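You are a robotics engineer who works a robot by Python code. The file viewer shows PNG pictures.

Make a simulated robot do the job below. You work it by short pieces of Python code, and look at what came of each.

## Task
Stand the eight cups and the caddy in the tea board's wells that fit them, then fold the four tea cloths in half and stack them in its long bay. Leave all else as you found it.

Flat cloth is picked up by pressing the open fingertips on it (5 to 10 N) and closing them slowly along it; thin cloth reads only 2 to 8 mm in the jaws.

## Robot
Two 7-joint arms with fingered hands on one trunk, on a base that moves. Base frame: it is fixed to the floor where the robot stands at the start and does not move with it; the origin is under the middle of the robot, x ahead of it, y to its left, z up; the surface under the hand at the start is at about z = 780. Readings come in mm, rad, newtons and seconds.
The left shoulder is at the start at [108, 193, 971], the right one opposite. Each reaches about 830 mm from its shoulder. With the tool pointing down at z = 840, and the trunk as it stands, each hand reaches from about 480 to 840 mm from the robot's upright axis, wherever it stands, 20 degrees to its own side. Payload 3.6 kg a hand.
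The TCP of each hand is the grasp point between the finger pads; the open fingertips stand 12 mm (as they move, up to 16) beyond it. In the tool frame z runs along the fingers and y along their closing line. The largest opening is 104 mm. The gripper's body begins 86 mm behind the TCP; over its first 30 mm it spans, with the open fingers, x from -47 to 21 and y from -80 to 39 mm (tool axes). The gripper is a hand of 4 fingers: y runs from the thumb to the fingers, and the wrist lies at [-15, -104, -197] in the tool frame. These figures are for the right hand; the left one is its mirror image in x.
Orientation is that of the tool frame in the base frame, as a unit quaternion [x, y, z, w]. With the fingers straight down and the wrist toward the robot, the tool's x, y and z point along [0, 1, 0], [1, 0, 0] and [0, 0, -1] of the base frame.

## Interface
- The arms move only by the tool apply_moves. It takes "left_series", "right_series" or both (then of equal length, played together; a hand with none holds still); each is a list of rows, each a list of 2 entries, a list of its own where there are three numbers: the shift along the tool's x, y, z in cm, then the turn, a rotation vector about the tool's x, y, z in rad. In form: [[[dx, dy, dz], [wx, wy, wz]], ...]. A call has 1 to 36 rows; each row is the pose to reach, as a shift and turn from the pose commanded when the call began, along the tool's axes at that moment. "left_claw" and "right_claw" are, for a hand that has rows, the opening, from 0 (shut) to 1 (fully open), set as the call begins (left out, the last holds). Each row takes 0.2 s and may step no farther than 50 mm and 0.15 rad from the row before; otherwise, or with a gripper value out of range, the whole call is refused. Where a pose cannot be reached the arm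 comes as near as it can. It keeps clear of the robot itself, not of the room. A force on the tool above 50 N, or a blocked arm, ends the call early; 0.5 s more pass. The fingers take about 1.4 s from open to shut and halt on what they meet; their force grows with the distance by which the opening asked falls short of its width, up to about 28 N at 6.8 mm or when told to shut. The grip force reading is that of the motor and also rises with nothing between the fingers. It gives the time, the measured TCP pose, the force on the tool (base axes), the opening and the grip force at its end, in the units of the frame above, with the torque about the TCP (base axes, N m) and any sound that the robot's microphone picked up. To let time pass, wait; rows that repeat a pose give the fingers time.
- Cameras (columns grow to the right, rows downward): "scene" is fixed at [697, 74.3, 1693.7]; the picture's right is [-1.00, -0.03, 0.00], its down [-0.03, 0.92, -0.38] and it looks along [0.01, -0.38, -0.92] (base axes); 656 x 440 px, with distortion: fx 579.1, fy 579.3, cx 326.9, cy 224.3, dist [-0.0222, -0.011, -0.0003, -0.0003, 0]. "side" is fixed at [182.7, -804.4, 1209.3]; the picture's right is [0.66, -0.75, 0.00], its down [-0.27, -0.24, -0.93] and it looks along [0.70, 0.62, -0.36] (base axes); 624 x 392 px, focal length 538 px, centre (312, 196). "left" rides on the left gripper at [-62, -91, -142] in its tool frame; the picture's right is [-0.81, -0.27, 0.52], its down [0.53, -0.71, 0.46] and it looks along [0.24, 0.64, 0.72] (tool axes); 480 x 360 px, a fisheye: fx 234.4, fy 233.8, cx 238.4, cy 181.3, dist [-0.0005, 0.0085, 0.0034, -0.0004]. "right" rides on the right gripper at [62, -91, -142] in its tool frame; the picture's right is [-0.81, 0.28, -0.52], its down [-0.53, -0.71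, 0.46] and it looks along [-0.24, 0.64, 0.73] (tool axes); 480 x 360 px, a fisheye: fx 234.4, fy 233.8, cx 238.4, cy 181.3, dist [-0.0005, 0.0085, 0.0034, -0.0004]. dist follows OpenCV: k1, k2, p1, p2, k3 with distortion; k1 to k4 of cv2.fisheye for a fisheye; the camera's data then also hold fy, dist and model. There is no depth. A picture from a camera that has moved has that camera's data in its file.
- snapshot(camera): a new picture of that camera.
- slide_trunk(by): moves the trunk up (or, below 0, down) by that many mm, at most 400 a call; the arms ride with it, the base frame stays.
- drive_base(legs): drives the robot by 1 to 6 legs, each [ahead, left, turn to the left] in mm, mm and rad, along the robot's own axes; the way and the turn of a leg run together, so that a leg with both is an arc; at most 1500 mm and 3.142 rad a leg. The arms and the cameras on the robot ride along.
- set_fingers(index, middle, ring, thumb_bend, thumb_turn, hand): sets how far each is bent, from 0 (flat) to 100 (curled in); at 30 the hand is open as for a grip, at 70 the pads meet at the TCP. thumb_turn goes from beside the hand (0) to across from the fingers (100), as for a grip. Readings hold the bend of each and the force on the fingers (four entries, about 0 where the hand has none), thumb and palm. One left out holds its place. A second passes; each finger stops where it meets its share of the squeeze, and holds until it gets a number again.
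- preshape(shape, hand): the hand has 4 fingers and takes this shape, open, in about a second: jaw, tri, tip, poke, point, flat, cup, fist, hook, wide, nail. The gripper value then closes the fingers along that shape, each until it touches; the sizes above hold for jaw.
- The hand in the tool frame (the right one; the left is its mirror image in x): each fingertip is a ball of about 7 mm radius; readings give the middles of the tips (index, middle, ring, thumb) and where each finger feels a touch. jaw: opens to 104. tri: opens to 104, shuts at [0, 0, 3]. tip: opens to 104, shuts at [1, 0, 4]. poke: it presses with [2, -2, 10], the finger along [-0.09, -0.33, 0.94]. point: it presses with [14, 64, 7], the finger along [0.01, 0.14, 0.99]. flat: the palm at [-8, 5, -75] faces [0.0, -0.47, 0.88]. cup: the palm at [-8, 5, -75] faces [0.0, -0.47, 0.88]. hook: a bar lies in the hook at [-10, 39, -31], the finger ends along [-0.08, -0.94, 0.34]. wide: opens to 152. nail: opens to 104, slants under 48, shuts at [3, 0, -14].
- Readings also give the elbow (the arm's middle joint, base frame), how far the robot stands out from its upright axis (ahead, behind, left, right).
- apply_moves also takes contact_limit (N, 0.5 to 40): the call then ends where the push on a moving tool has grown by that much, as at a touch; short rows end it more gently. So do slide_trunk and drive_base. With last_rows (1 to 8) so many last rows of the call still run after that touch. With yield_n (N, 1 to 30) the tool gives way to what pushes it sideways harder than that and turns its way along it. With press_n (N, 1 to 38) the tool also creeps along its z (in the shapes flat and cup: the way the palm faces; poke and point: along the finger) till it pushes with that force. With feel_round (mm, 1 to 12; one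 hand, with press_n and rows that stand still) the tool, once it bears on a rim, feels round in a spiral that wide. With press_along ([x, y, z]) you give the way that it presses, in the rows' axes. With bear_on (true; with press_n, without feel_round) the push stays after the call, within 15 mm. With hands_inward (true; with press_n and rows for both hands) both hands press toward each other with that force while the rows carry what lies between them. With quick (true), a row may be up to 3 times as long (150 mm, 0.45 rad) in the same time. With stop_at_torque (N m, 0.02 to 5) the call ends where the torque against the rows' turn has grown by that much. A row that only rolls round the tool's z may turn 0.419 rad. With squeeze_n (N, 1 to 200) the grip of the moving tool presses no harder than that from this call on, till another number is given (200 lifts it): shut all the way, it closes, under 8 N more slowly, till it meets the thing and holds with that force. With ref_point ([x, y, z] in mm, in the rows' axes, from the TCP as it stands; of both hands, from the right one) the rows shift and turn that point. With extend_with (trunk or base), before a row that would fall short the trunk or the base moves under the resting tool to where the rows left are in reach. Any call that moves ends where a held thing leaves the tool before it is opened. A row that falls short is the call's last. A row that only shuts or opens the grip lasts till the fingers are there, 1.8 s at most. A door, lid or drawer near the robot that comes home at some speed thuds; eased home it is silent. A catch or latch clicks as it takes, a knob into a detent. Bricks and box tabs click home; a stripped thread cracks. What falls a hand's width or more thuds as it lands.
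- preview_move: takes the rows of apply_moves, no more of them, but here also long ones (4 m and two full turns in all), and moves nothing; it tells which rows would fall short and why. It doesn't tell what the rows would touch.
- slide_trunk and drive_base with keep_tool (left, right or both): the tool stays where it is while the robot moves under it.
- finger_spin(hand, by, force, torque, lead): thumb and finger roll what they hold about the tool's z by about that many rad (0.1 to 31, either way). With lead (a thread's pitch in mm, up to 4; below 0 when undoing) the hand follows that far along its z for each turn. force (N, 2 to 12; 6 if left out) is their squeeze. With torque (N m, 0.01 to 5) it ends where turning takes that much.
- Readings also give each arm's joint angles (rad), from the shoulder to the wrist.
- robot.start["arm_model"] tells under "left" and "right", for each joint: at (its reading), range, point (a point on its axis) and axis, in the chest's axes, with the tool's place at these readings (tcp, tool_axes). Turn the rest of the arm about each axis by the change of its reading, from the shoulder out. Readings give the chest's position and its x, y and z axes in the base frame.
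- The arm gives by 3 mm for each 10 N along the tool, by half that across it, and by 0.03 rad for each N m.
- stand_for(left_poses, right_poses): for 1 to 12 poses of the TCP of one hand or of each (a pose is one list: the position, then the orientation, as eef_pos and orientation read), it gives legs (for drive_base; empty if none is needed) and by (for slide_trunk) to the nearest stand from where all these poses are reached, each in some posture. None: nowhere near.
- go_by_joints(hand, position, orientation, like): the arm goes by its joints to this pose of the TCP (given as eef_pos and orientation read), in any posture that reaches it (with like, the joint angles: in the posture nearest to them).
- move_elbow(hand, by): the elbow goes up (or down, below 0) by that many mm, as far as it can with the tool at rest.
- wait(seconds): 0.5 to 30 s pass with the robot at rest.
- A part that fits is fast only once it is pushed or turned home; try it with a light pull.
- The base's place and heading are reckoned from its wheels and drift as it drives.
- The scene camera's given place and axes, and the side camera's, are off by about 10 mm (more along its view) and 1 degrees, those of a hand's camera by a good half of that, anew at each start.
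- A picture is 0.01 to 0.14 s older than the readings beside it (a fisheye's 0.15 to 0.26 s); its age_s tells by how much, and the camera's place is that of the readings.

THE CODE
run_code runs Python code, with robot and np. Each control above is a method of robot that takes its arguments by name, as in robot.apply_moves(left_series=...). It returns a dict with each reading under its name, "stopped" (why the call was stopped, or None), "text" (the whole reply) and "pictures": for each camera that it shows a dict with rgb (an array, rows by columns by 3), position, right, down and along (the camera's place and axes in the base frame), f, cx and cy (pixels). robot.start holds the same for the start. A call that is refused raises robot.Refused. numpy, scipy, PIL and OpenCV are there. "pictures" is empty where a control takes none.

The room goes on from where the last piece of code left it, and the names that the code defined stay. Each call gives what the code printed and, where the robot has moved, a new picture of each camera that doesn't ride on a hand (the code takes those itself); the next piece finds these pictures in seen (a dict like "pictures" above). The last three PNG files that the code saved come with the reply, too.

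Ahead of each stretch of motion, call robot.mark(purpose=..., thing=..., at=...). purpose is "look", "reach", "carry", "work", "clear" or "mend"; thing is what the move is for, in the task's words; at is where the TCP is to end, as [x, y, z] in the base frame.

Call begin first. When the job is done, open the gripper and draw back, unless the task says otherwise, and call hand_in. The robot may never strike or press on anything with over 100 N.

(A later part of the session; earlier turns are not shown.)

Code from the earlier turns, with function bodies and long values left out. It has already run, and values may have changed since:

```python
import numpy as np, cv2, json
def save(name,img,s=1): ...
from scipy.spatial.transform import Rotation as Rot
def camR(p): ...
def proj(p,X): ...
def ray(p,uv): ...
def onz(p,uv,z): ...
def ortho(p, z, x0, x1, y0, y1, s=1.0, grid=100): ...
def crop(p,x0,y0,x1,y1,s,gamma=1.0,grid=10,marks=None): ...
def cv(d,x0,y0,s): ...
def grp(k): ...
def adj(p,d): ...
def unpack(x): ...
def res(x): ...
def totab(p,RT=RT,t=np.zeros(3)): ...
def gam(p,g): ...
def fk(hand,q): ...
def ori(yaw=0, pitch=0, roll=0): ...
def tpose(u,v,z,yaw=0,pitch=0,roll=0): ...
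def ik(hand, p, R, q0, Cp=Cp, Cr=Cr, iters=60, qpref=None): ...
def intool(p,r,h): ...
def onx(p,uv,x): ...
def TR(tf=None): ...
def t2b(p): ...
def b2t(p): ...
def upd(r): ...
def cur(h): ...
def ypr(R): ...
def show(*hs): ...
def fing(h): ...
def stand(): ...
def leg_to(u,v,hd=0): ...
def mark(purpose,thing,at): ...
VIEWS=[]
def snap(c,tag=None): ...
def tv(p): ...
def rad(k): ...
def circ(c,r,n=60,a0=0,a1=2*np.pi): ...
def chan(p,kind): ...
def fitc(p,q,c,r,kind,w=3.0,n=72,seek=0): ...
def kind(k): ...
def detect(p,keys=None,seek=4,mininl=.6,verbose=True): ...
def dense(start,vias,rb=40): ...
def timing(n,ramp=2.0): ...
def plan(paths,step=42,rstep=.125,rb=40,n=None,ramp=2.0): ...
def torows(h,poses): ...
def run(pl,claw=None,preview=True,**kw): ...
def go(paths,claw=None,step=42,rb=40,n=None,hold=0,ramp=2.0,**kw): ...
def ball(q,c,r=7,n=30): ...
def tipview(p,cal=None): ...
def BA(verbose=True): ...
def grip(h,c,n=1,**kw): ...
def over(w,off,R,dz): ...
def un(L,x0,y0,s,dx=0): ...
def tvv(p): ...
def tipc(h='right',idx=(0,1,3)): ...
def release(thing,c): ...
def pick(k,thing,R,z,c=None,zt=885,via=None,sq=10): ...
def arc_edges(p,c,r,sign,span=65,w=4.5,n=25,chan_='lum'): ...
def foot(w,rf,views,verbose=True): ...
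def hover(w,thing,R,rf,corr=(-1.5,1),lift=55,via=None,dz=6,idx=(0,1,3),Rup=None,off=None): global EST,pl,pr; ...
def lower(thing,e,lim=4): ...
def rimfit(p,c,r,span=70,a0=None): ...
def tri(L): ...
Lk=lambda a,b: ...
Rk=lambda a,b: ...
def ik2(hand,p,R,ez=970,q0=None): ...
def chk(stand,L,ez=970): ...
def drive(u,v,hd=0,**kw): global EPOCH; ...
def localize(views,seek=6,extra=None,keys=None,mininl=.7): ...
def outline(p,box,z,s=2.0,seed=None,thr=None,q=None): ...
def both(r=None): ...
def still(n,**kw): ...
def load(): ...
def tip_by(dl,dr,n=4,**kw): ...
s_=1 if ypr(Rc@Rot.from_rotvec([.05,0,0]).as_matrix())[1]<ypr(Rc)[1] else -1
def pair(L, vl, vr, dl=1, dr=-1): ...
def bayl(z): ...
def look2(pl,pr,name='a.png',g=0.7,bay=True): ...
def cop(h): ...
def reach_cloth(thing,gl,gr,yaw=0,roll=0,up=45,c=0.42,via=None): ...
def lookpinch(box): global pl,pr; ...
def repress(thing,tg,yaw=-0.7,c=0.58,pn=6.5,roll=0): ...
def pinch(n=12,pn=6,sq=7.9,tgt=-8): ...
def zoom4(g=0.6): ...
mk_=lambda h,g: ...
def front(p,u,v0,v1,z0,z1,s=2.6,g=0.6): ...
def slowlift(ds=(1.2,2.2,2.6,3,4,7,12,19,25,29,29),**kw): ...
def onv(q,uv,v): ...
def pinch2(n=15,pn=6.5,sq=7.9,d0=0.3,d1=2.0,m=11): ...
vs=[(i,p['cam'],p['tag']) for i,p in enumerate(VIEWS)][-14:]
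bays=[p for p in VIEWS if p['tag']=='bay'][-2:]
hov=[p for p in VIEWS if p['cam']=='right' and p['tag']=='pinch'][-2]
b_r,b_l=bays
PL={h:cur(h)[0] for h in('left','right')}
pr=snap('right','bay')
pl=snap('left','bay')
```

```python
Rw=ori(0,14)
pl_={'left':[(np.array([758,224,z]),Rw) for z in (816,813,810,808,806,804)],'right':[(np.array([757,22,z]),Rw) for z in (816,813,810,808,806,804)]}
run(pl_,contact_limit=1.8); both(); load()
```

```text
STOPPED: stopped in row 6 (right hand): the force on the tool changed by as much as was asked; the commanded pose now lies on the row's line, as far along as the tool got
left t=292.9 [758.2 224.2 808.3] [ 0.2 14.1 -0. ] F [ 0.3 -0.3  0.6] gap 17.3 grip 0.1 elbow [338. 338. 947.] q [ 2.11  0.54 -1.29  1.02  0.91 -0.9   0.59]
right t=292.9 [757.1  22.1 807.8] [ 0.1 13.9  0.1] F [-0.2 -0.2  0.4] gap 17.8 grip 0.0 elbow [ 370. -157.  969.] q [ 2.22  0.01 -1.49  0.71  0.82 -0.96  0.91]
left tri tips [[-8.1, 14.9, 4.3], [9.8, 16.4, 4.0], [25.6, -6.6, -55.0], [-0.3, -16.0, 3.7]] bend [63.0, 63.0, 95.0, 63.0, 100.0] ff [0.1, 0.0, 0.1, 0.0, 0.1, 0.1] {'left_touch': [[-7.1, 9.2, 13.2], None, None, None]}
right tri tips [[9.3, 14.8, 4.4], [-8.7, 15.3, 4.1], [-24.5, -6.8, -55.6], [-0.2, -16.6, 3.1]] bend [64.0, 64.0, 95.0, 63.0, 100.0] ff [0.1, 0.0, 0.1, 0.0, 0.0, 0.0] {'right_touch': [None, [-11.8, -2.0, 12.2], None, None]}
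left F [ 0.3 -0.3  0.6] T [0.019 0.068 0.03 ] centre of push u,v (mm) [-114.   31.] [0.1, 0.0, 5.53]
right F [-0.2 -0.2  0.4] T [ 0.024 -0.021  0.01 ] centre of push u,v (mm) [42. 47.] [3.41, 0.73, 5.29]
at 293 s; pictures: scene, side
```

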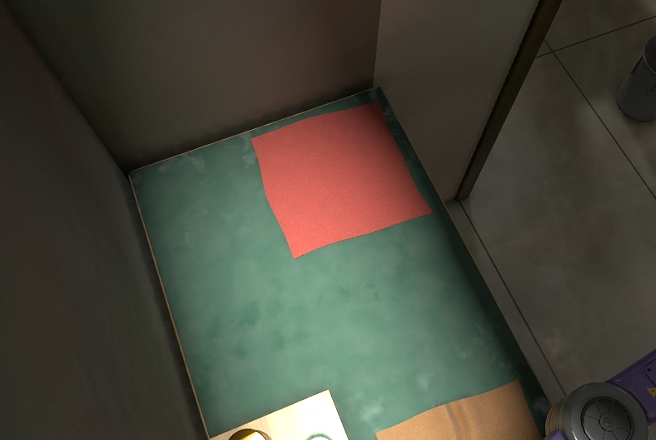

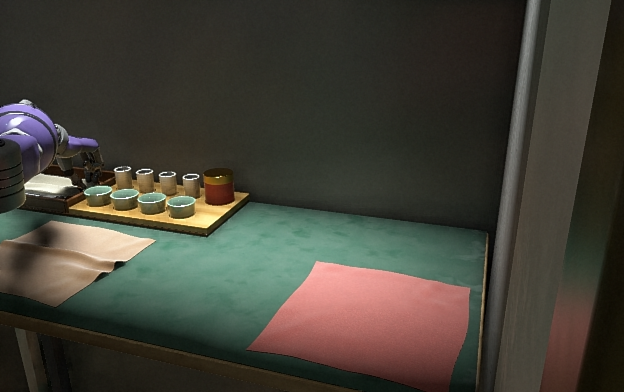

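```python
mark('mend','cream tea cloth',[692,22,810])
go({'left':[(np.array([752,224,812.3]),ori(0,14),3),(np.array([692,224,810.5]),ori(0,8))],'right':[(np.array([751,22,812]),ori(0,14),3),(np.array([692,22,810.2]),ori(0,8))]},step=11,ramp=1.5); show()
mark('clear','cream tea cloth',[660,-20,880])
go({'left':[(np.array([694,224,862]),ori(0,8),25),(np.array([660,182,885]),ori(0,6))],'right':[(np.array([694,22,862]),ori(0,8),25),(np.array([660,-20,885]),ori(0,6))]},step=28,ramp=2,hold=1); show()
pr=snap('right','bay'); pl=snap('left','bay'); look2(pl,pr,bay=False,g=0.7)
save('b.png',np.hstack([ortho(tv(p),795,620,860,-40,290,2.3,50) for p in (pl,pr)]))
s=snap('side','x'); save('c.png',crop(s,0,130,135,215,10,0.6,10))
```

```text
left t=294.9 [692.1 223.8 810.4] [0.1 8.2 0.2] F [ 0.5 -0.6  0.7] gap 15.8 grip 0.1 elbow [313. 381. 947.] q [ 2.09  0.7  -1.26  1.35  0.93 -1.1   0.7 ]
right t=294.9 [692.2  21.5 809.9] [-0.2  8.4 -0.2] F [ 0.1 -0.   0. ] gap 16.6 grip 0.2 elbow [ 370. -211.  970.] q [ 2.22  0.18 -1.46  1.14  0.82 -1.21  1.06]
left t=296.7 [660.3 181.9 884.6] [ 0.2  6.  -0.2] F [ 0.   0.1 -0.1] gap 15.4 grip 0.0 elbow [321. 370. 984.] q [ 2.24  0.66 -1.25  1.46  1.   -1.33  0.77]
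right t=296.7 [660.5 -19.8 885. ] [ 0.1  6.1 -0. ] F [0.1 0.1 0.3] gap 16.6 grip 0.0 elbow [ 361. -257. 1008.] q [ 2.33  0.33 -1.4   1.33  0.97 -1.37  1.  ]
at 297 s; pictures: scene, side, a.png, b.png, c.png
```

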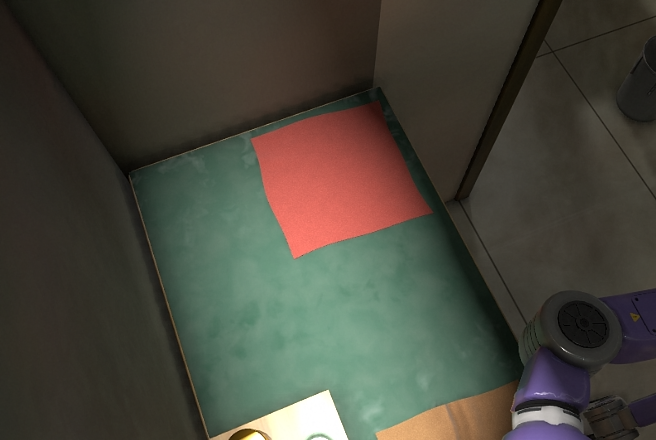

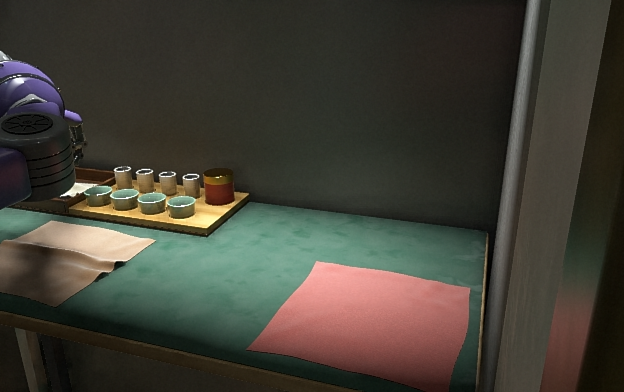

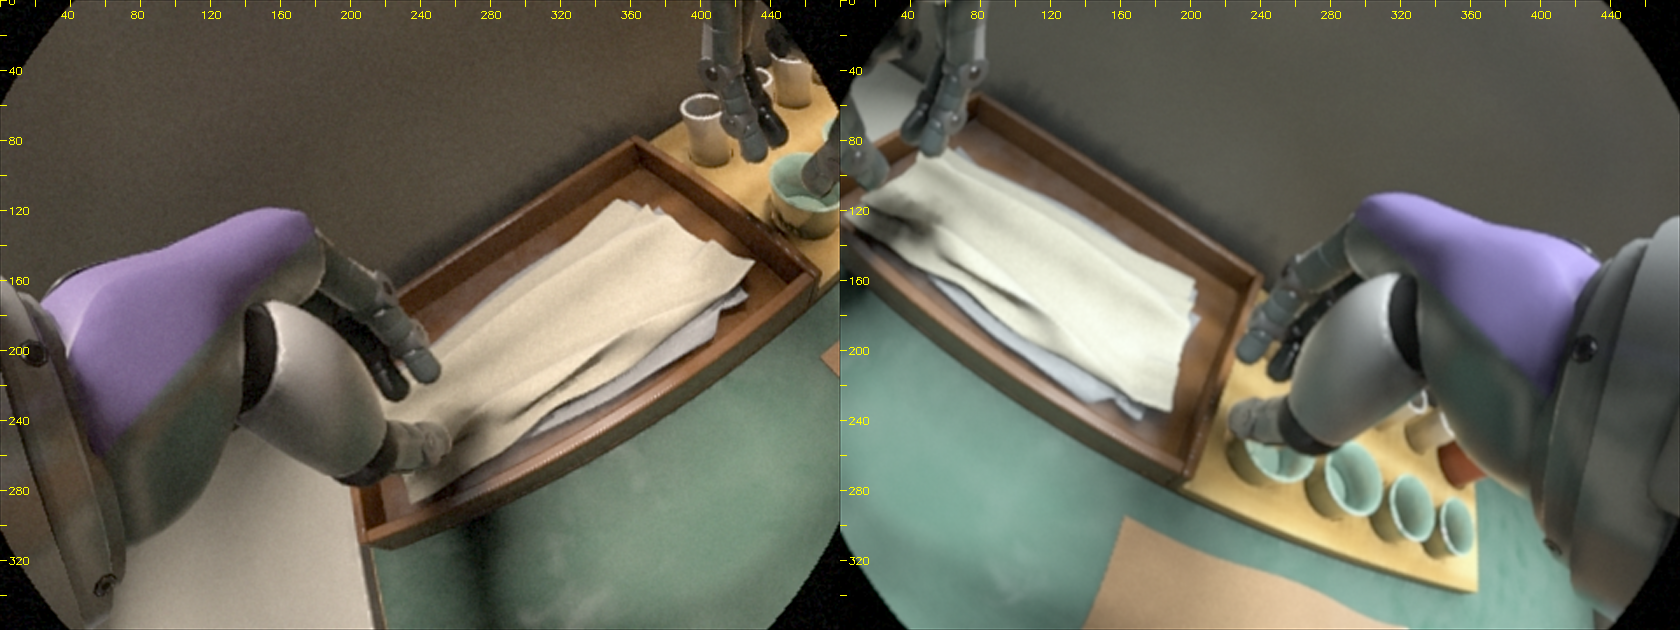

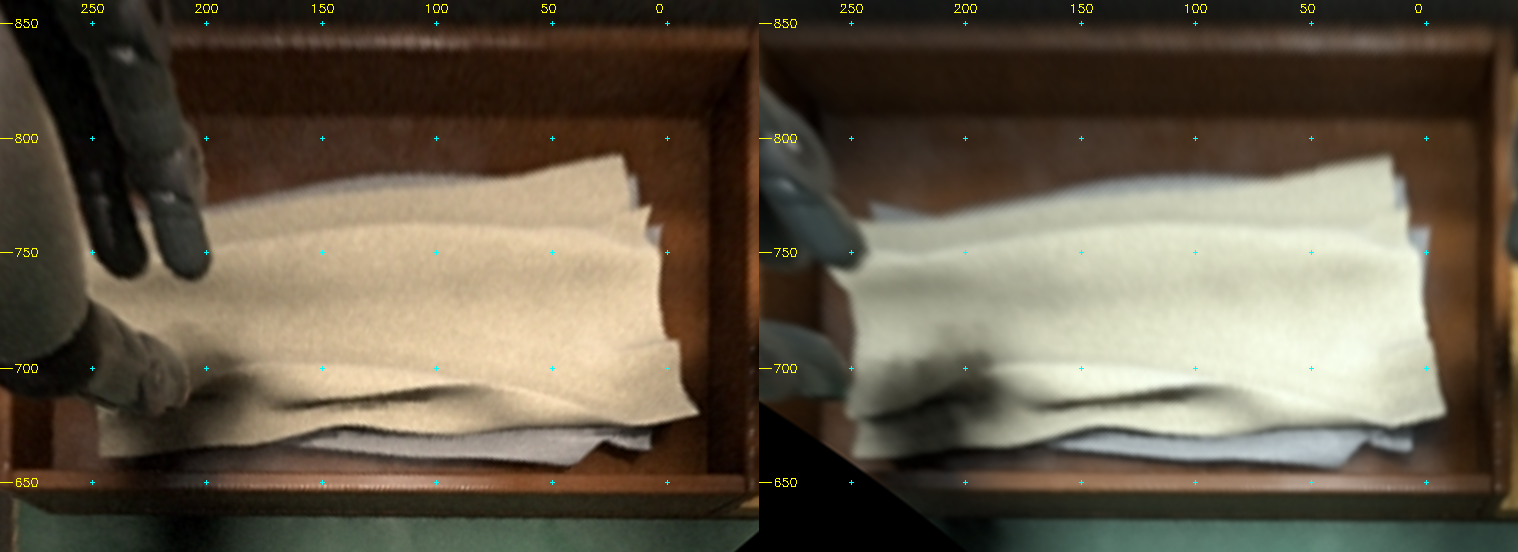

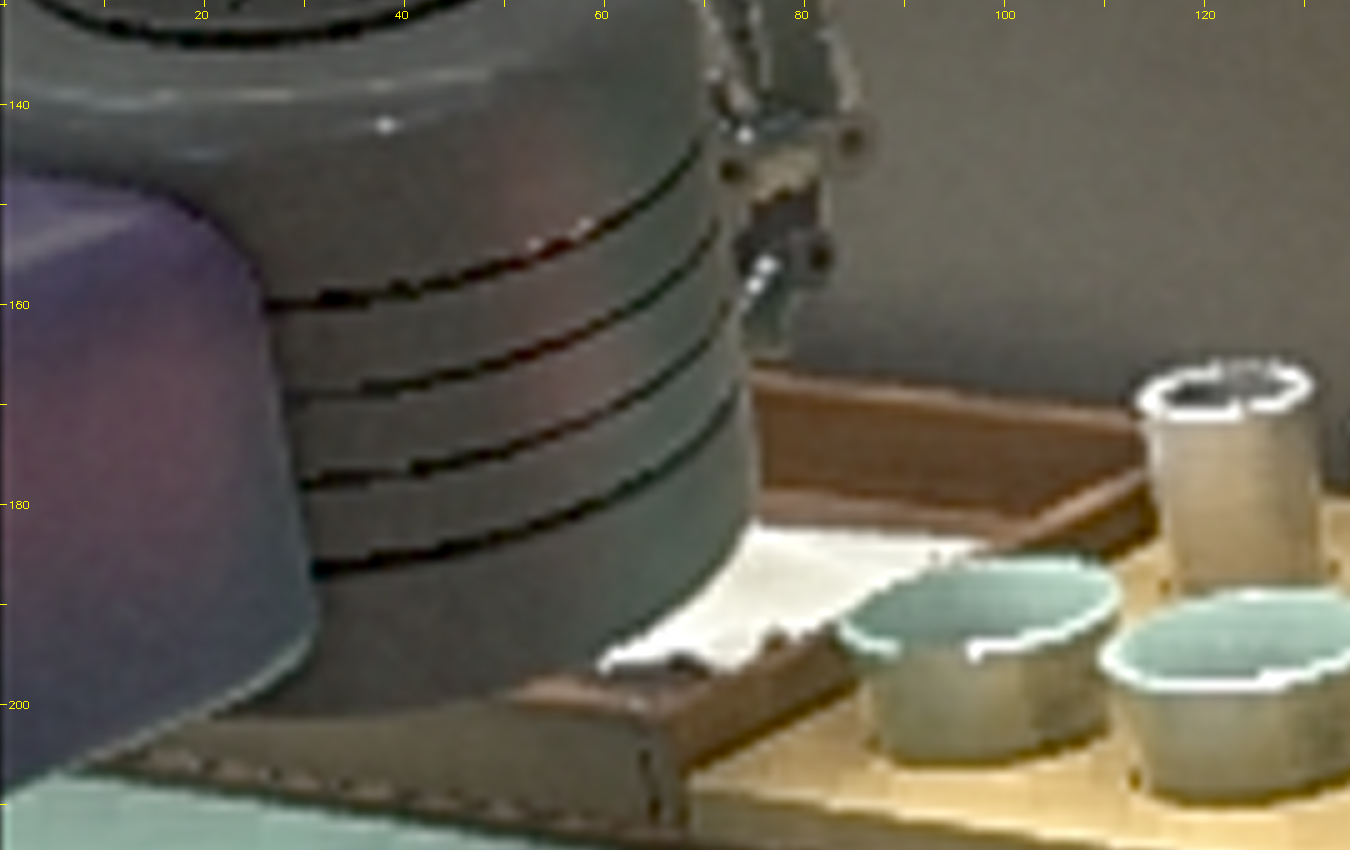

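```python
old=[p for p in VIEWS if p['tag']=='pinch' and p['cam'] in('left','right')]
idx=[i for i,p in enumerate(VIEWS) if p['cam'] in('left','right')]
for i in idx[-70:]:
    p=VIEWS[i]; print(i,p['cam'],p['tag'],tvv(p)['position'].round(0),end=' | ')
save('b.png',np.hstack([gam(ortho(tv(p),793,640,830,-30,285,2.7,50),0.75) for p in (pl,pr)]))
save('a.png',np.hstack([crop(pr,0,70,110,170,7.5,0.8,10),crop(pl,330,95,440,195,7.5,0.8,10)]))
```

```text
86 right pinch [387. 101. 929.] | 87 left pinch [399. 190. 925.] | 88 right pinch [386. 101. 929.] | 89 left pinch [400. 191. 925.] | 90 right pinch [387. 101. 936.] | 91 left pinch [399. 190. 934.] | 92 right pinch [386. 101. 955.] | 93 left pinch [399. 187. 926.] | 94 right pinch [386. 101. 956.] | 95 left pinch [398. 187. 925.] | 96 right pinch [386. 101. 955.] | 97 left pinch [398. 188. 952.] | 98 right pinch [383. 101. 924.] | 99 left pinch [395. 188. 921.] | 100 right pinch [366. 101. 925.] | 101 left pinch [371. 189. 922.] | 102 right pinch [387. 104. 938.] | 103 left pinch [399. 186. 935.] | 104 right pinch [390. 112. 937.] | 105 left pinch [399. 186. 932.] | 106 right pinch [389. 112. 936.] | 107 left pinch [398. 185. 933.] | 108 right pinch [389. 112. 964.] | 109 left pinch [399. 186. 960.] | 110 right pinch [ 382.  111. 1018.] | 111 left pinch [ 393.  185. 1015.] | 112 right hang [ 394.  110. 1025.] | 113 left hang [ 406.  184. 1026.] | 115 right pinch [381. 111. 929.] | 116 left pinch [392. 184. 926.] | 117 right pinch [439. 111. 986.] | 118 left pinch [449. 185. 983.] | 119 right pinch [483. 107. 931.] | 120 left pinch [479. 187. 927.] | 121 right pinch [488. 108. 933.] | 122 left pinch [482. 187. 929.] | 123 right pinch [488. 109. 958.] | 124 left pinch [483. 187. 955.] | 125 right hang [ 461.   84. 1152.] | 126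 left hang [ 465.  164. 1154.] | 127 right hang [ 461.   84. 1152.] | 128 left hang [ 465.  164. 1154.] | 130 right hang [ 461.   84. 1152.] | 131 left hang [ 465.  164. 1154.] | 133 right pinch [ 544.   84. 1008.] | 134 left pinch [ 550.  160. 1007.] | 135 right pinch [643.  85. 923.] | 136 left pinch [648. 162. 922.] | 137 right pinch [596.  85. 983.] | 138 left pinch [601. 162. 983.] | 140 right pinch [644.  85. 912.] | 141 left pinch [652. 162. 912.] | 143 right pinch [627.  85. 925.] | 144 left pinch [634. 162. 924.] | 145 right hang [ 621.   87. 1064.] | 146 left hang [ 625.  161. 1066.] | 148 right pinch [520.  85. 992.] | 149 left pinch [524. 162. 992.] | 151 right pinch [635.  85. 923.] | 152 left pinch [641. 162. 922.] | 154 right bay [ 583.   66. 1009.] | 155 left bay [ 594.  141. 1006.] | 157 right pinch [ 398. -172.  995.] | 158 left pinch [412. -80. 993.] | 159 right pinch [ 403. -171.  933.] | 160 left pinch [417. -86. 930.] | 161 right bay [631.  89. 935.] | 162 left bay [642. 162. 932.] | 163 right bay [ 556.   39. 1013.] | 164 left bay [ 566.  121. 1010.] | Traceback (most recent call last):
  File "code120", line 5, in <module>
    save('b.png',np.hstack([gam(ortho(tv(p),793,640,830,-30,285,2.7,50),0.75) for p in (pl,pr)]))
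                            ~~~^^^^^^^^^^^^^^^^^^^^^^^^^^^^^^^^^^^^^^^^^^^^^^
  File "code6", line 10, in gam
    q=dict(p); q['rgb']=(255*(p['rgb']/255.)**g).astype(np.uint8); return q
ValueError: dictionary update sequence element #0 has length 851; 2 is required
at 297 s; pictures: none, as the robot has not moved
```

```python
save('b.png',np.hstack([ortho(gam(tv(p),0.75),793,640,830,-30,285,2.7,50) for p in (pl,pr)]))
save('a.png',np.hstack([crop(pr,0,70,110,170,7.5,0.8,10),crop(pl,330,95,440,195,7.5,0.8,10)]))
save('c.png',np.hstack([ortho(gam(tv(VIEWS[i]),g),790,640,830,-30,285,2.7,50) for i,g in ((118,.75),(117,.75))]))
```

```text
at 297 s; pictures: b.png, a.png, c.png
```

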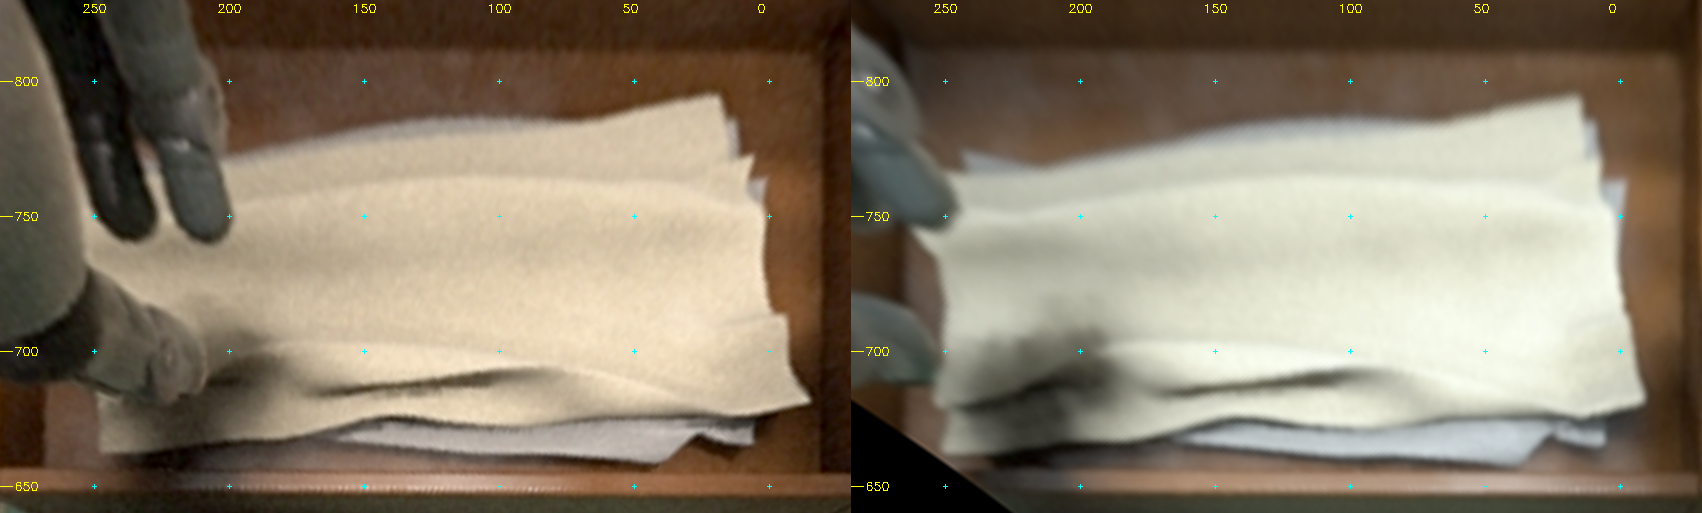

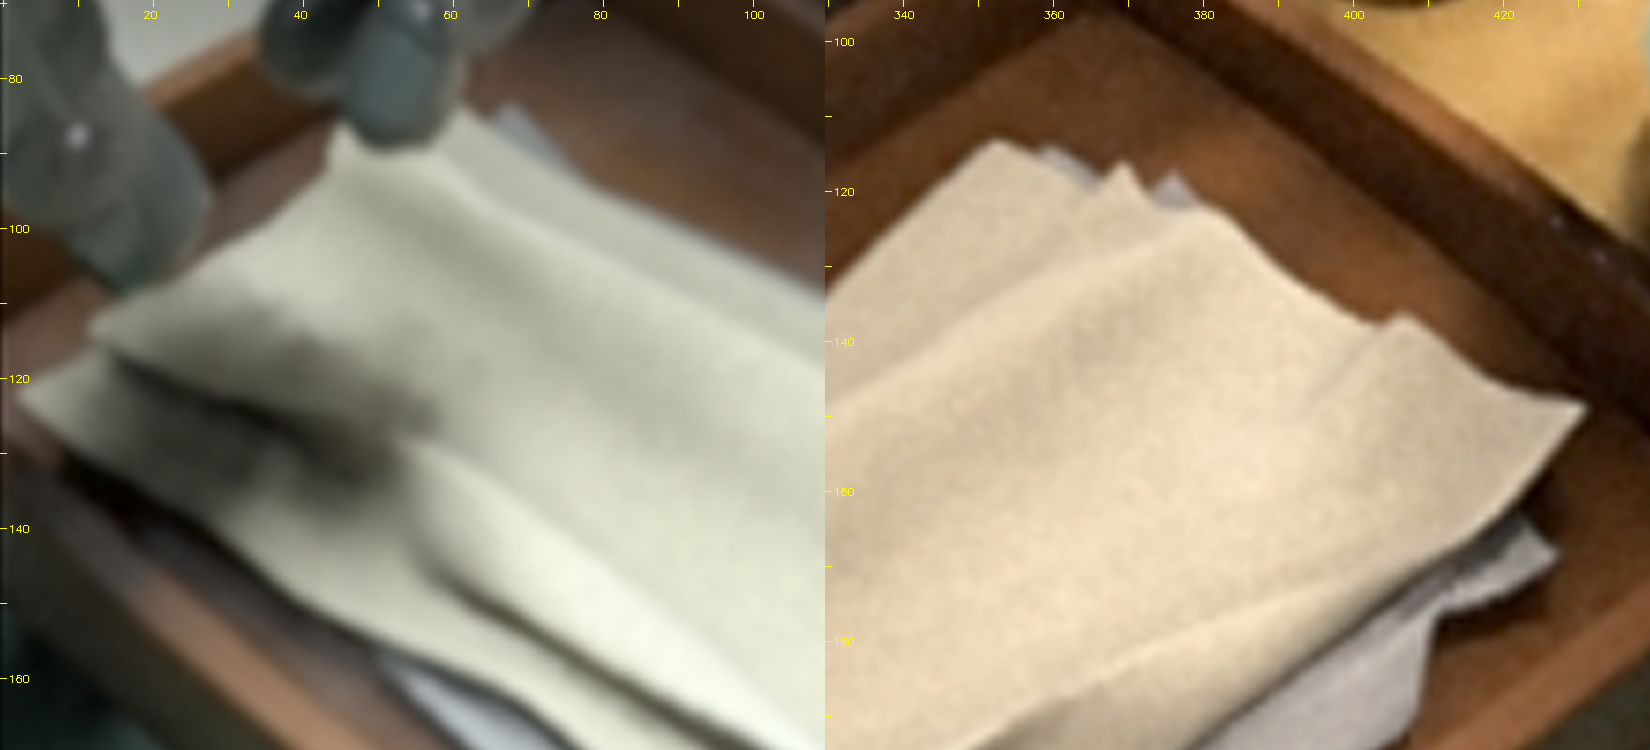

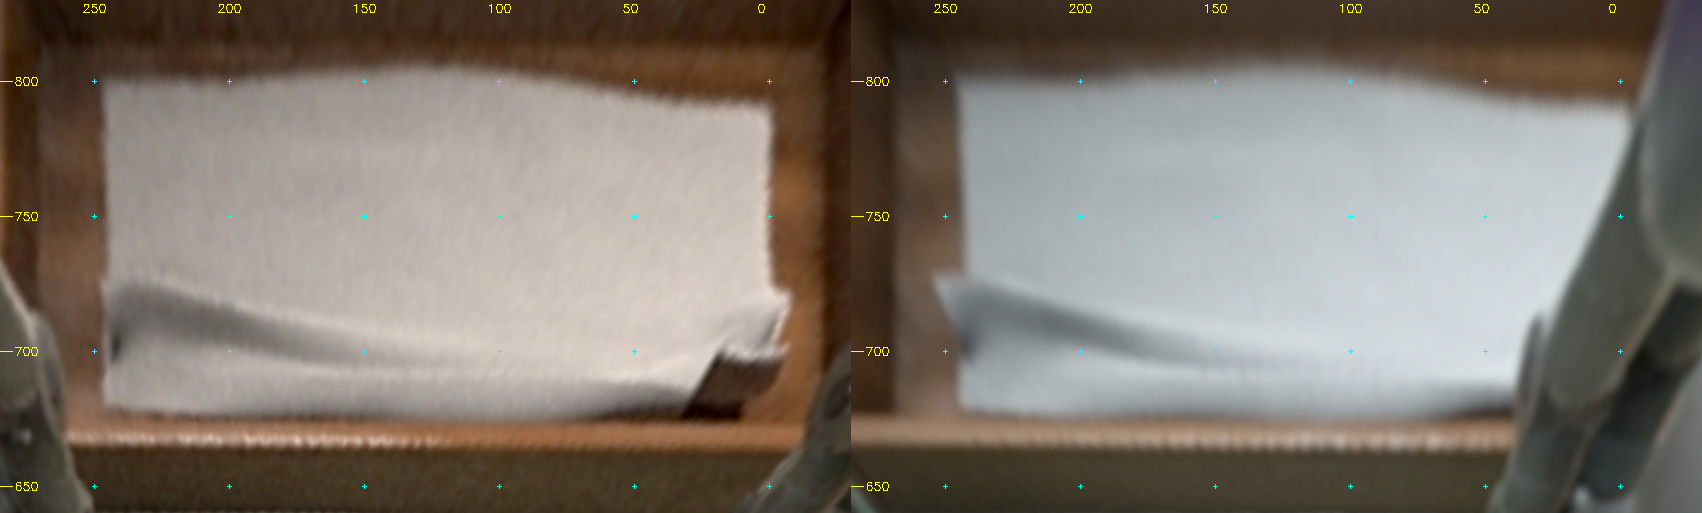

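```python
def edge_reach(thing,gl,gr,yaw=0,roll=0,via=None,pitch=-1.2,rollr=None):
    gl=np.r_[gl,795.0]; gr=np.r_[gr,795.0]; Rl=ori(yaw,pitch,roll); Rr=ori(yaw,pitch,roll if rollr is None else rollr)
    mark('reach',thing,gr)
    go({'left':(via['left'] if via else [])+[(gl+[0,0,55],Rl,45),(gl,Rl)],'right':(via['right'] if via else [])+[(gr+[0,0,55],Rr,45),(gr,Rr)]},claw={'left':.42,'right':.42},ramp=3,step=36,squeeze_n=14)
    mark('work',thing,gr-[0,0,3])
    still(4,press_n=6); both(); load()
edge_reach('orange tea cloth',[589,-35],[578,-232],yaw=-2,via={'left':[(np.array([600,60,885]),ori(-1,2),50)],'right':[(np.array([595,-140,885]),ori(-1,2),50)]})
lookpinch((420,680,-290,30))
```

```text
left t=301.3 [582.8 -35.7 799. ] [-2.1 -0.5 -0.1] F [-14.9   2.1   5.5] gap 41.8 grip 0.0 elbow [366. 245. 958.] q [ 2.16  0.23 -1.4   1.5   0.88 -1.48  1.2 ]
right t=301.3 [ 577.4 -231.3  792.2] [-2.2 -0.8  0. ] F [ 0.5 -1.2  6.1] gap 43.4 grip 0.0 elbow [ 256. -426.  963.] q [ 2.14  0.98 -1.39  1.78  1.05 -1.25  0.88]
left tri tips [[-8.1, 29.1, 3.8], [9.1, 28.1, 4.3], [25.6, -6.6, -55.0], [0.7, -29.9, 3.0]] bend [53.0, 54.0, 95.0, 55.0, 100.0] ff [0.1, 15.9, 0.0, 0.0, 0.1, 0.0] {'left_touch': [None, [8.8, 52.8, -16.6], None, None]}
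right tri tips [[8.8, 29.2, 3.9], [-9.3, 28.8, 3.5], [-24.8, -6.9, -54.8], [-0.4, -29.7, 3.0]] bend [54.0, 54.0, 95.0, 54.0, 100.0] ff [1.8, 3.8, 0.1, 0.0, 0.0, 0.0] {'right_touch': [[12.7, 30.8, 11.8], [-11.7, 27.0, 11.8], None, None]}
left F [-14.9   2.1   5.5] T [ 0.035 -0.495  0.25 ] centre of push u,v (mm) [90.  6.] [-13.68, -3.5, 6.36]
right F [ 0.5 -1.2  6.1] T [-0.035 -0.105 -0.02 ] centre of push u,v (mm) [17. -6.] [0.44, -0.26, 3.31]
at 301 s; pictures: scene, side, a.png, b.png
```

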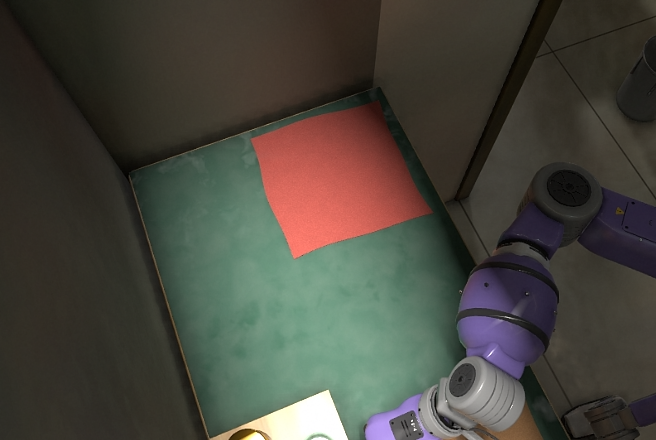

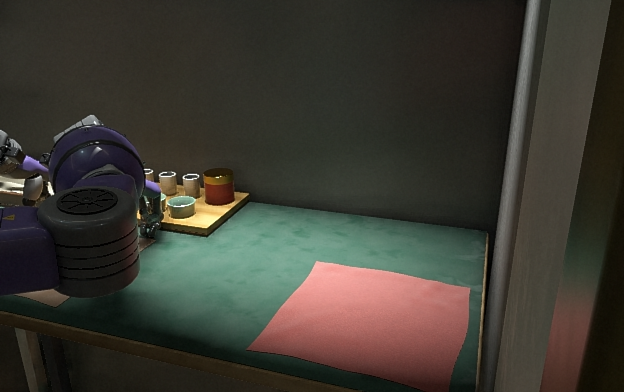

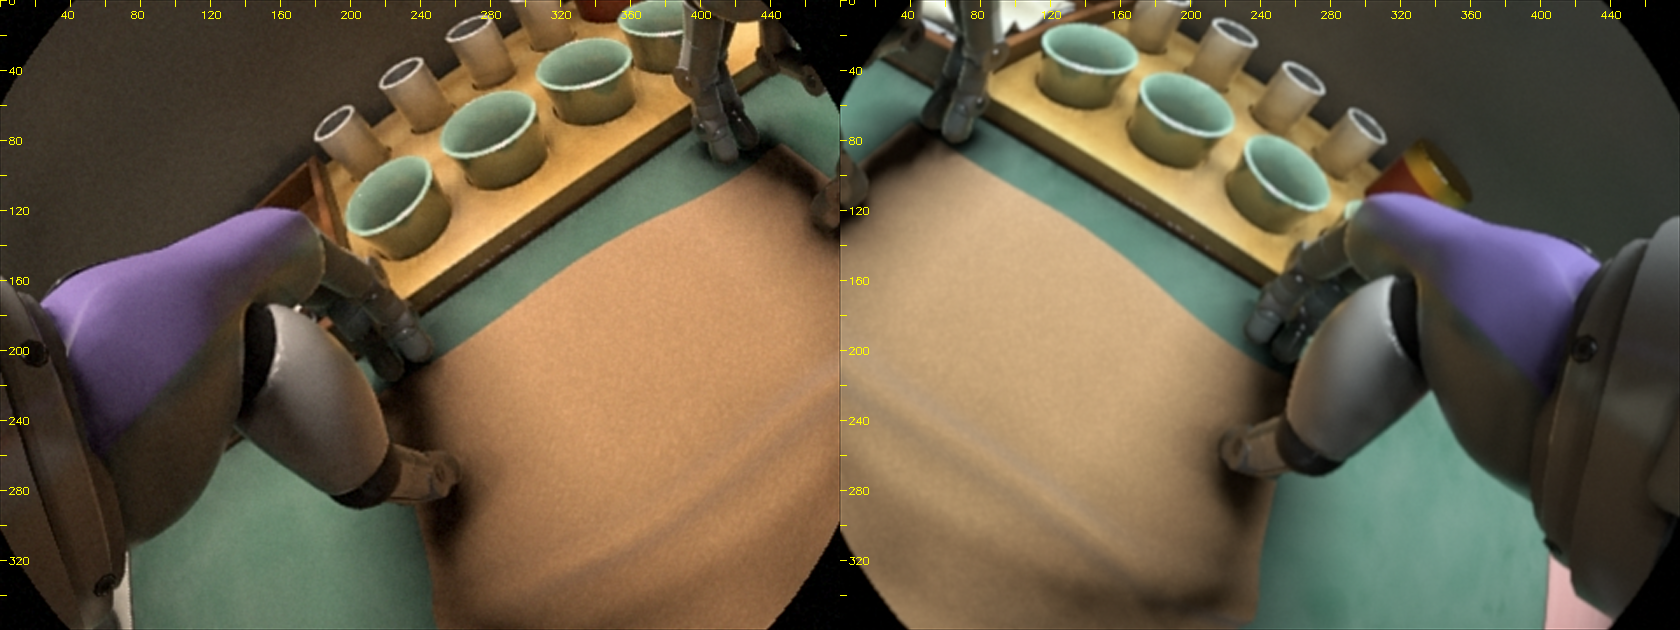

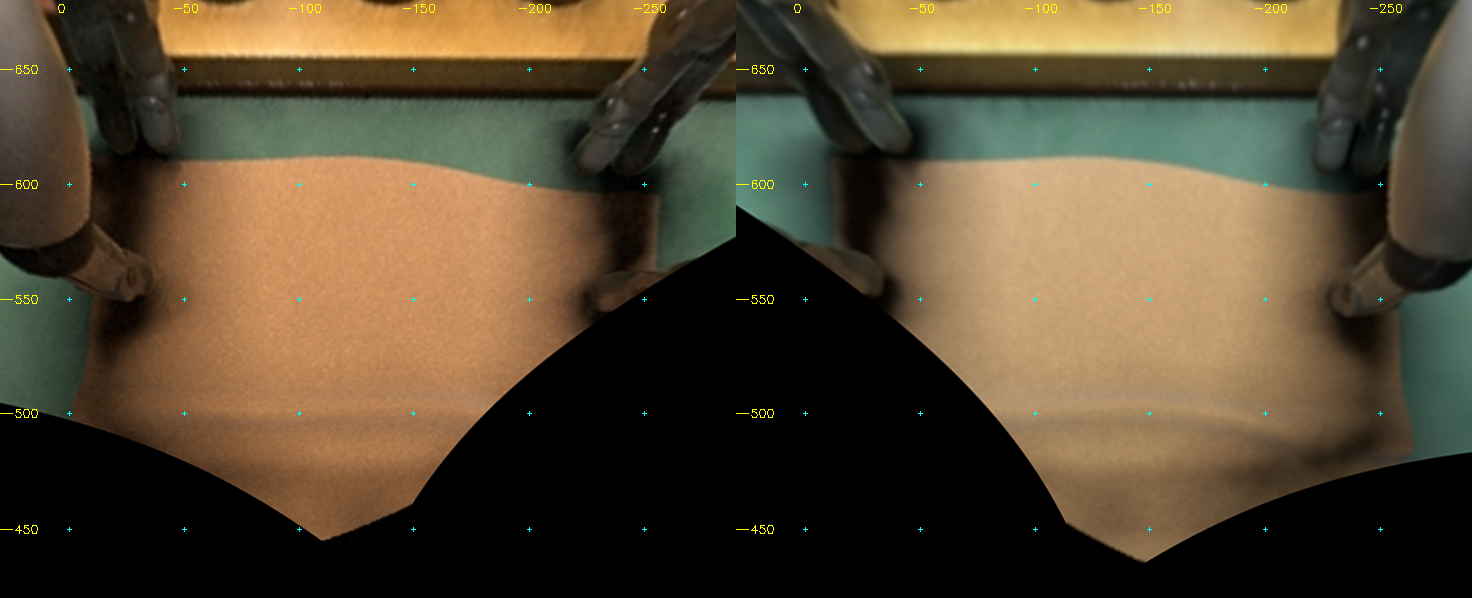

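```python
mark('mend','orange tea cloth',[590,-42,793])
Rl=ori(-13,-0.7); pr0,Rr0=cur('right'); Rr=ori(-2.2,-0.25)
L=[([578,-37,803],ori(-5,-0.7)),([580,-42,806],ori(-10,-0.7)),([586,-43,804],Rl),([589.5,-43,799],Rl),([590,-43,795.5],Rl),([590,-43,794.5],Rl)]
run({'left':[(np.array(p,float),R) for p,R in L],'right':[(pr0+[0,0,0],Rr)]*len(L)}); show()
still(4,press_n=6); both(); load()
```

```text
left t=303.0 [594.3 -43.3 800.5] [-13.4  -0.    0.2] F [-3.3  0.2 14.1] gap 41.8 grip 0.0 elbow [365. 249. 954.] q [ 2.15  0.25 -1.37  1.46  0.93 -1.35  0.97]
right t=303.0 [ 577.4 -231.   792.1] [-2.2 -0.3  0.1] F [-0.2 -1.   6.3] gap 44.5 grip 0.0 elbow [ 255. -427.  962.] q [ 2.14  0.98 -1.39  1.78  1.04 -1.25  0.89]
left t=304.3 [593.1 -43.4 801.4] [-13.4  -0.7   0.2] F [-5.3  0.3  7.8] gap 41.4 grip 0.0 elbow [366. 249. 955.] q [ 2.15  0.24 -1.37  1.45  0.94 -1.36  0.96]
right t=304.3 [ 578.  -231.3  792.5] [-2.2 -0.3  0.1] F [ 0.1 -0.6  4.7] gap 43.0 grip 0.0 elbow [ 255. -427.  962.] q [ 2.14  0.98 -1.39  1.78  1.04 -1.25  0.89]
left tri tips [[-8.1, 29.1, 3.8], [9.1, 27.7, 4.1], [25.6, -6.6, -55.0], [0.7, -29.9, 3.0]] bend [53.0, 54.0, 95.0, 55.0, 100.0] ff [0.0, 9.4, 0.1, 0.1, 0.0, 0.0] {'left_touch': [None, [9.2, 42.6, 0.7], None, None]}
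right tri tips [[9.7, 29.3, 4.0], [-9.3, 28.8, 3.5], [-24.8, -6.9, -54.8], [-0.6, -29.9, 3.1]] bend [52.0, 53.0, 95.0, 54.0, 100.0] ff [3.0, 0.3, 0.0, 0.1, 0.1, 0.0] {'right_touch': [[13.2, 31.3, 12.8], None, None, None]}
left F [-5.3  0.3  7.8] T [-0.036 -0.257 -0.02 ] centre of push u,v (mm) [33. -5.] [-4.41, -2.19, 9.23]
right F [ 0.1 -0.6  4.7] T [ 0.02 -0.03  0.03] centre of push u,v (mm) [6. 4.] [0.19, -0.81, 6.03]
at 304 s; pictures: scene, side
```

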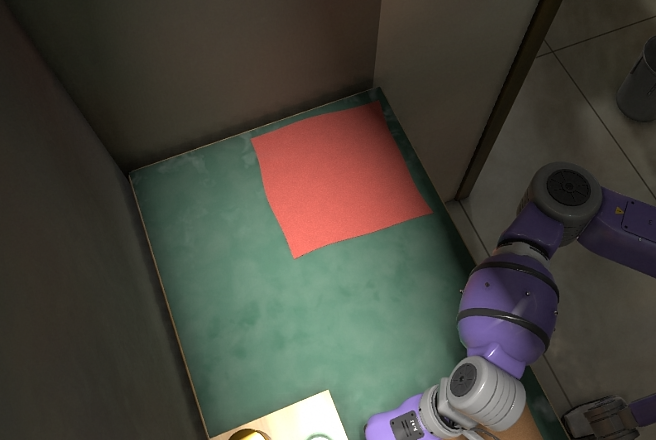

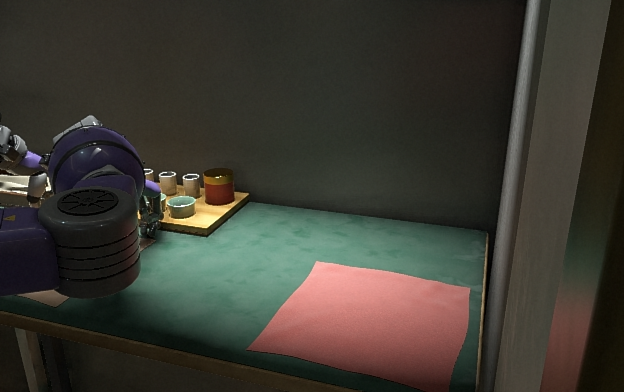

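```python
mark('mend','orange tea cloth',[586,-45,793])
Rl=ori(-9,-0.9); pr0,Rr0=cur('right'); Rr=ori(-2.2,0.0)
L=[([588,-44,803],ori(-11,-0.8)),([585,-45,801],Rl),([585,-45,798],Rl),([585,-45,796.5],Rl)]
run({'left':[(np.array(p,float),R) for p,R in L],'right':[(pr0,Rr)]*len(L)}); show()
still(3,press_n=6); both(); load()
lookpinch((420,680,-290,30))
```

```text
left t=305.6 [587.5 -45.7 800.1] [-9.  -0.3 -0. ] F [ 0.4 -2.4 11.3] gap 44.6 grip 0.0 elbow [366. 245. 954.] q [ 2.15  0.23 -1.38  1.48  0.9  -1.42  1.07]
right t=305.6 [ 577.9 -230.8  792.4] [-2.2 -0.3 -0.1] F [ 0.8 -0.1  5.8] gap 43.4 grip 0.0 elbow [ 254. -428.  962.] q [ 2.13  0.98 -1.39  1.79  1.04 -1.25  0.89]
left t=306.7 [585.5 -43.6 792.9] [-8.6 -1.4  0.1] F [-1.   0.7  2.9] gap 41.4 grip 0.1 elbow [366. 245. 951.] q [ 2.14  0.23 -1.38  1.48  0.9  -1.42  1.07]
right t=306.7 [ 578.4 -230.6  792.1] [-2.1 -0.1 -0.1] F [ 0.4 -0.1  4.7] gap 44.2 grip 0.1 elbow [ 254. -428.  962.] q [ 2.13  0.98 -1.39  1.79  1.04 -1.24  0.9 ]
left tri tips [[-8.1, 29.1, 3.8], [8.4, 27.3, 3.1], [25.6, -6.6, -55.0], [0.7, -29.9, 3.0]] bend [53.0, 55.0, 95.0, 55.0, 100.0] ff [1.8, 1.9, 0.0, 0.0, 0.0, 0.1] {'left_touch': [[-13.0, 29.9, 12.9], [9.2, 50.0, -8.8], None, None]}
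right tri tips [[9.5, 28.1, 4.0], [-9.3, 28.8, 3.5], [-24.8, -6.9, -54.8], [0.1, -29.8, 2.1]] bend [54.0, 53.0, 95.0, 51.0, 100.0] ff [3.7, 0.9, 0.0, 0.0, 0.0, 0.0] {'right_touch': [[12.1, 30.4, 11.9], [-13.1, 27.8, 11.6], None, None]}
left F [-1.   0.7  2.9] T [-0.033 -0.051  0.04 ] centre of push u,v (mm) [ 18. -11.] [-0.77, -0.08, 1.41]
right F [ 0.4 -0.1  4.7] T [-0.003 -0.108 -0.01 ] centre of push u,v (mm) [23. -1.] [0.32, -0.27, 5.7]
at 307 s; pictures: scene, side, a.png, b.png
```

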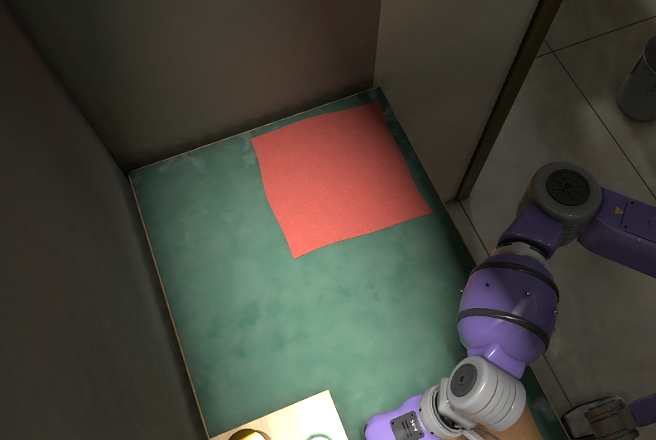

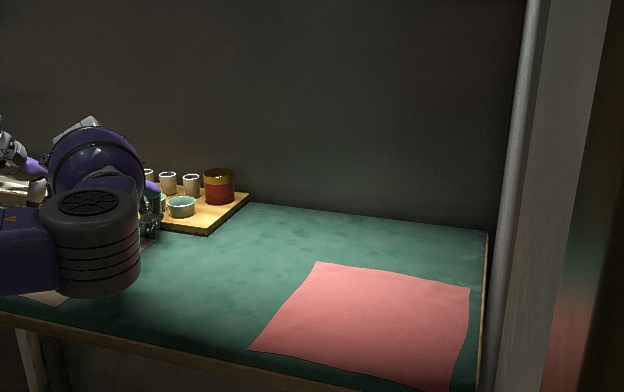

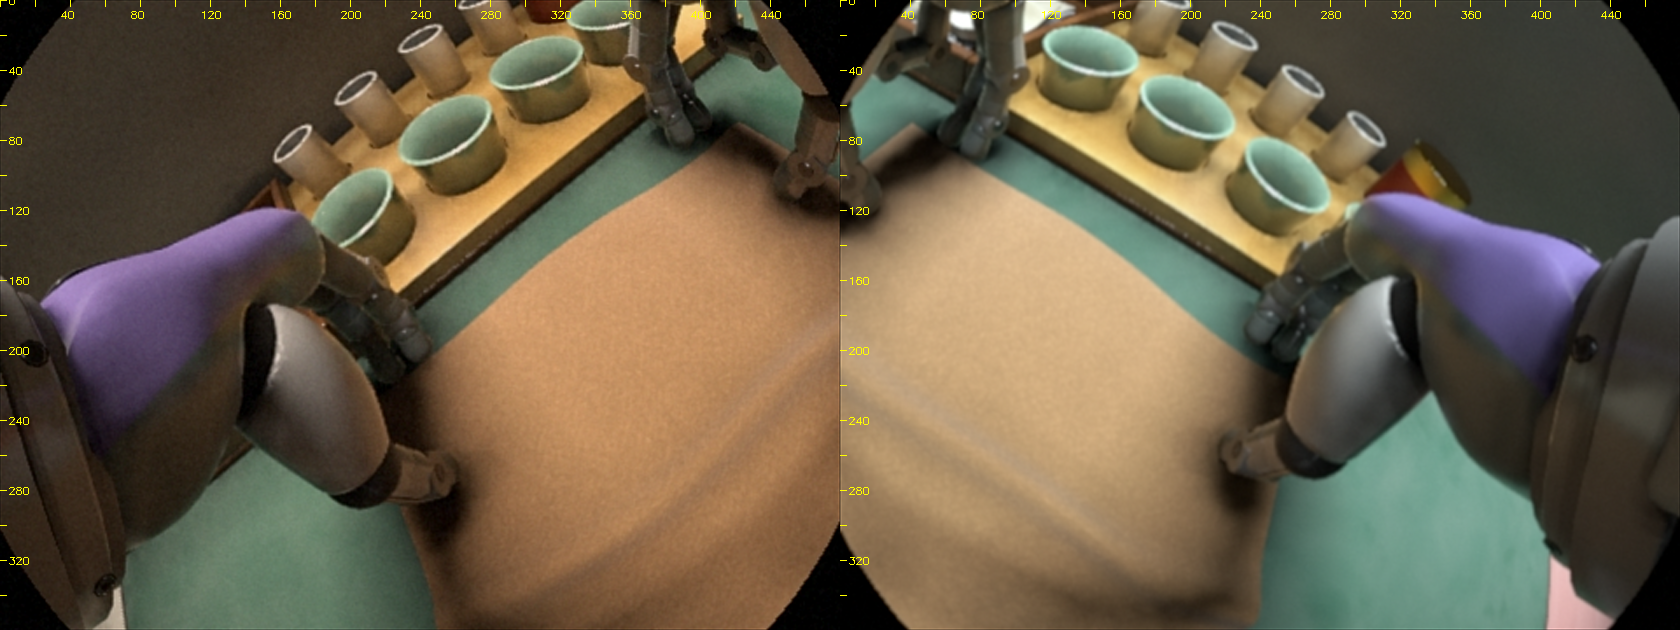

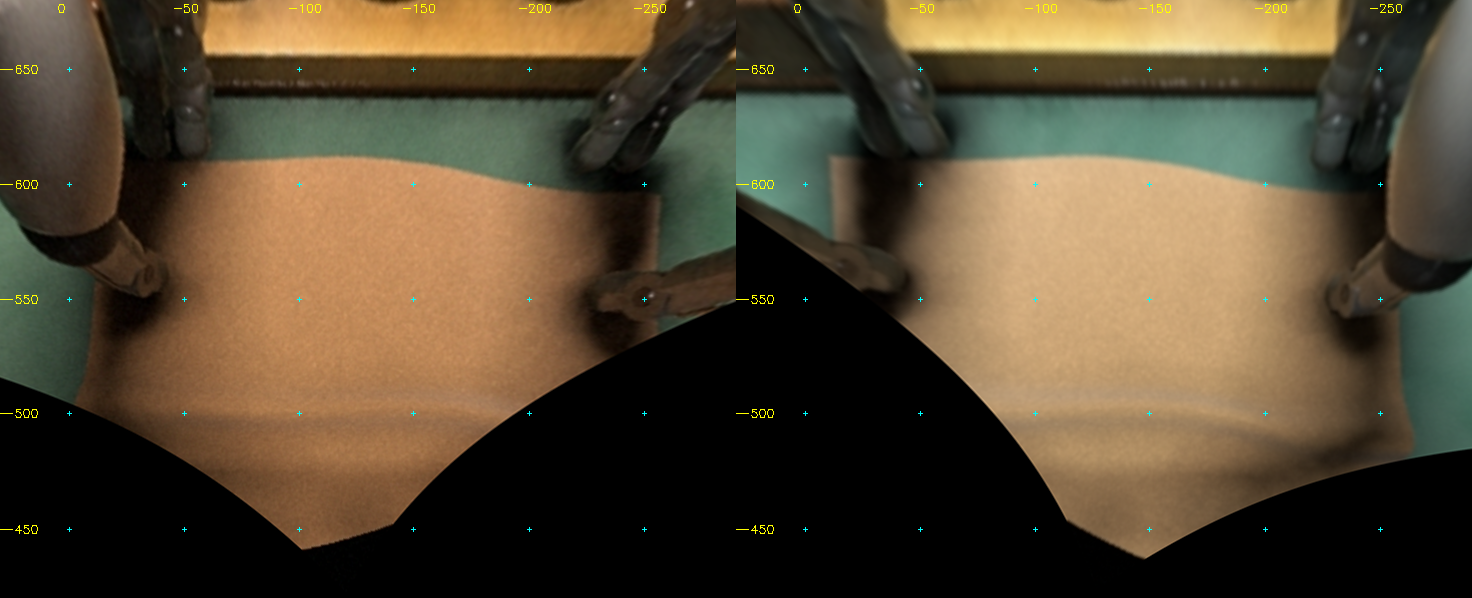

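```python
mark('work','orange tea cloth',cur('right')[0])
tip_by(-s_*0.9,-s_*1.0,n=3,press_n=6); both(); load()
if max(cop('left'),cop('right'))<6 and min(cop('left'),cop('right'))>-22:
    pinch(n=12,pn=5.5,tgt=-6)
    lookpinch((420,680,-290,30))
```

```text
left t=307.8 [585.1 -43.9 792.2] [-8.6 -0.6  0.2] F [-3.5  1.1  4.6] gap 44.2 grip 0.0 elbow [366. 246. 949.] q [ 2.14  0.24 -1.38  1.49  0.89 -1.42  1.08]
right t=307.8 [ 578.1 -230.7  792.7] [-2.   0.5 -0.1] F [-0.   0.2  7. ] gap 43.0 grip 0.0 elbow [ 253. -429.  962.] q [ 2.13  0.99 -1.38  1.8   1.03 -1.23  0.9 ]
left tri tips [[-9.3, 28.8, 3.8], [9.0, 28.3, 2.8], [25.6, -6.6, -55.0], [0.1, -28.5, 2.9]] bend [53.0, 55.0, 95.0, 52.0, 100.0] ff [4.4, 4.0, 0.1, 0.0, 0.0, 0.0] {'left_touch': [[-11.6, 30.0, 11.8], [9.0, 50.3, -8.9], None, None]}
right tri tips [[8.3, 28.9, 3.9], [-9.0, 28.1, 4.6], [-24.8, -6.9, -54.8], [-0.3, -29.3, 3.2]] bend [53.0, 54.0, 95.0, 54.0, 100.0] ff [0.0, 0.0, 0.0, 0.0, 0.0, 0.0] {'right_touch': [[12.1, 30.4, 11.9], [-13.1, 27.8, 11.6], None, None]}
left F [-3.5  1.1  4.6] T [-0.026 -0.109  0.06 ] centre of push u,v (mm) [24. -6.] [-0.77, -0.08, 1.41]
right F [-0.   0.2  7. ] T [ 0.036  0.257 -0.01 ] centre of push u,v (mm) [-37.   5.] [0.32, -0.27, 5.7]
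at 308 s; pictures: scene, side
```

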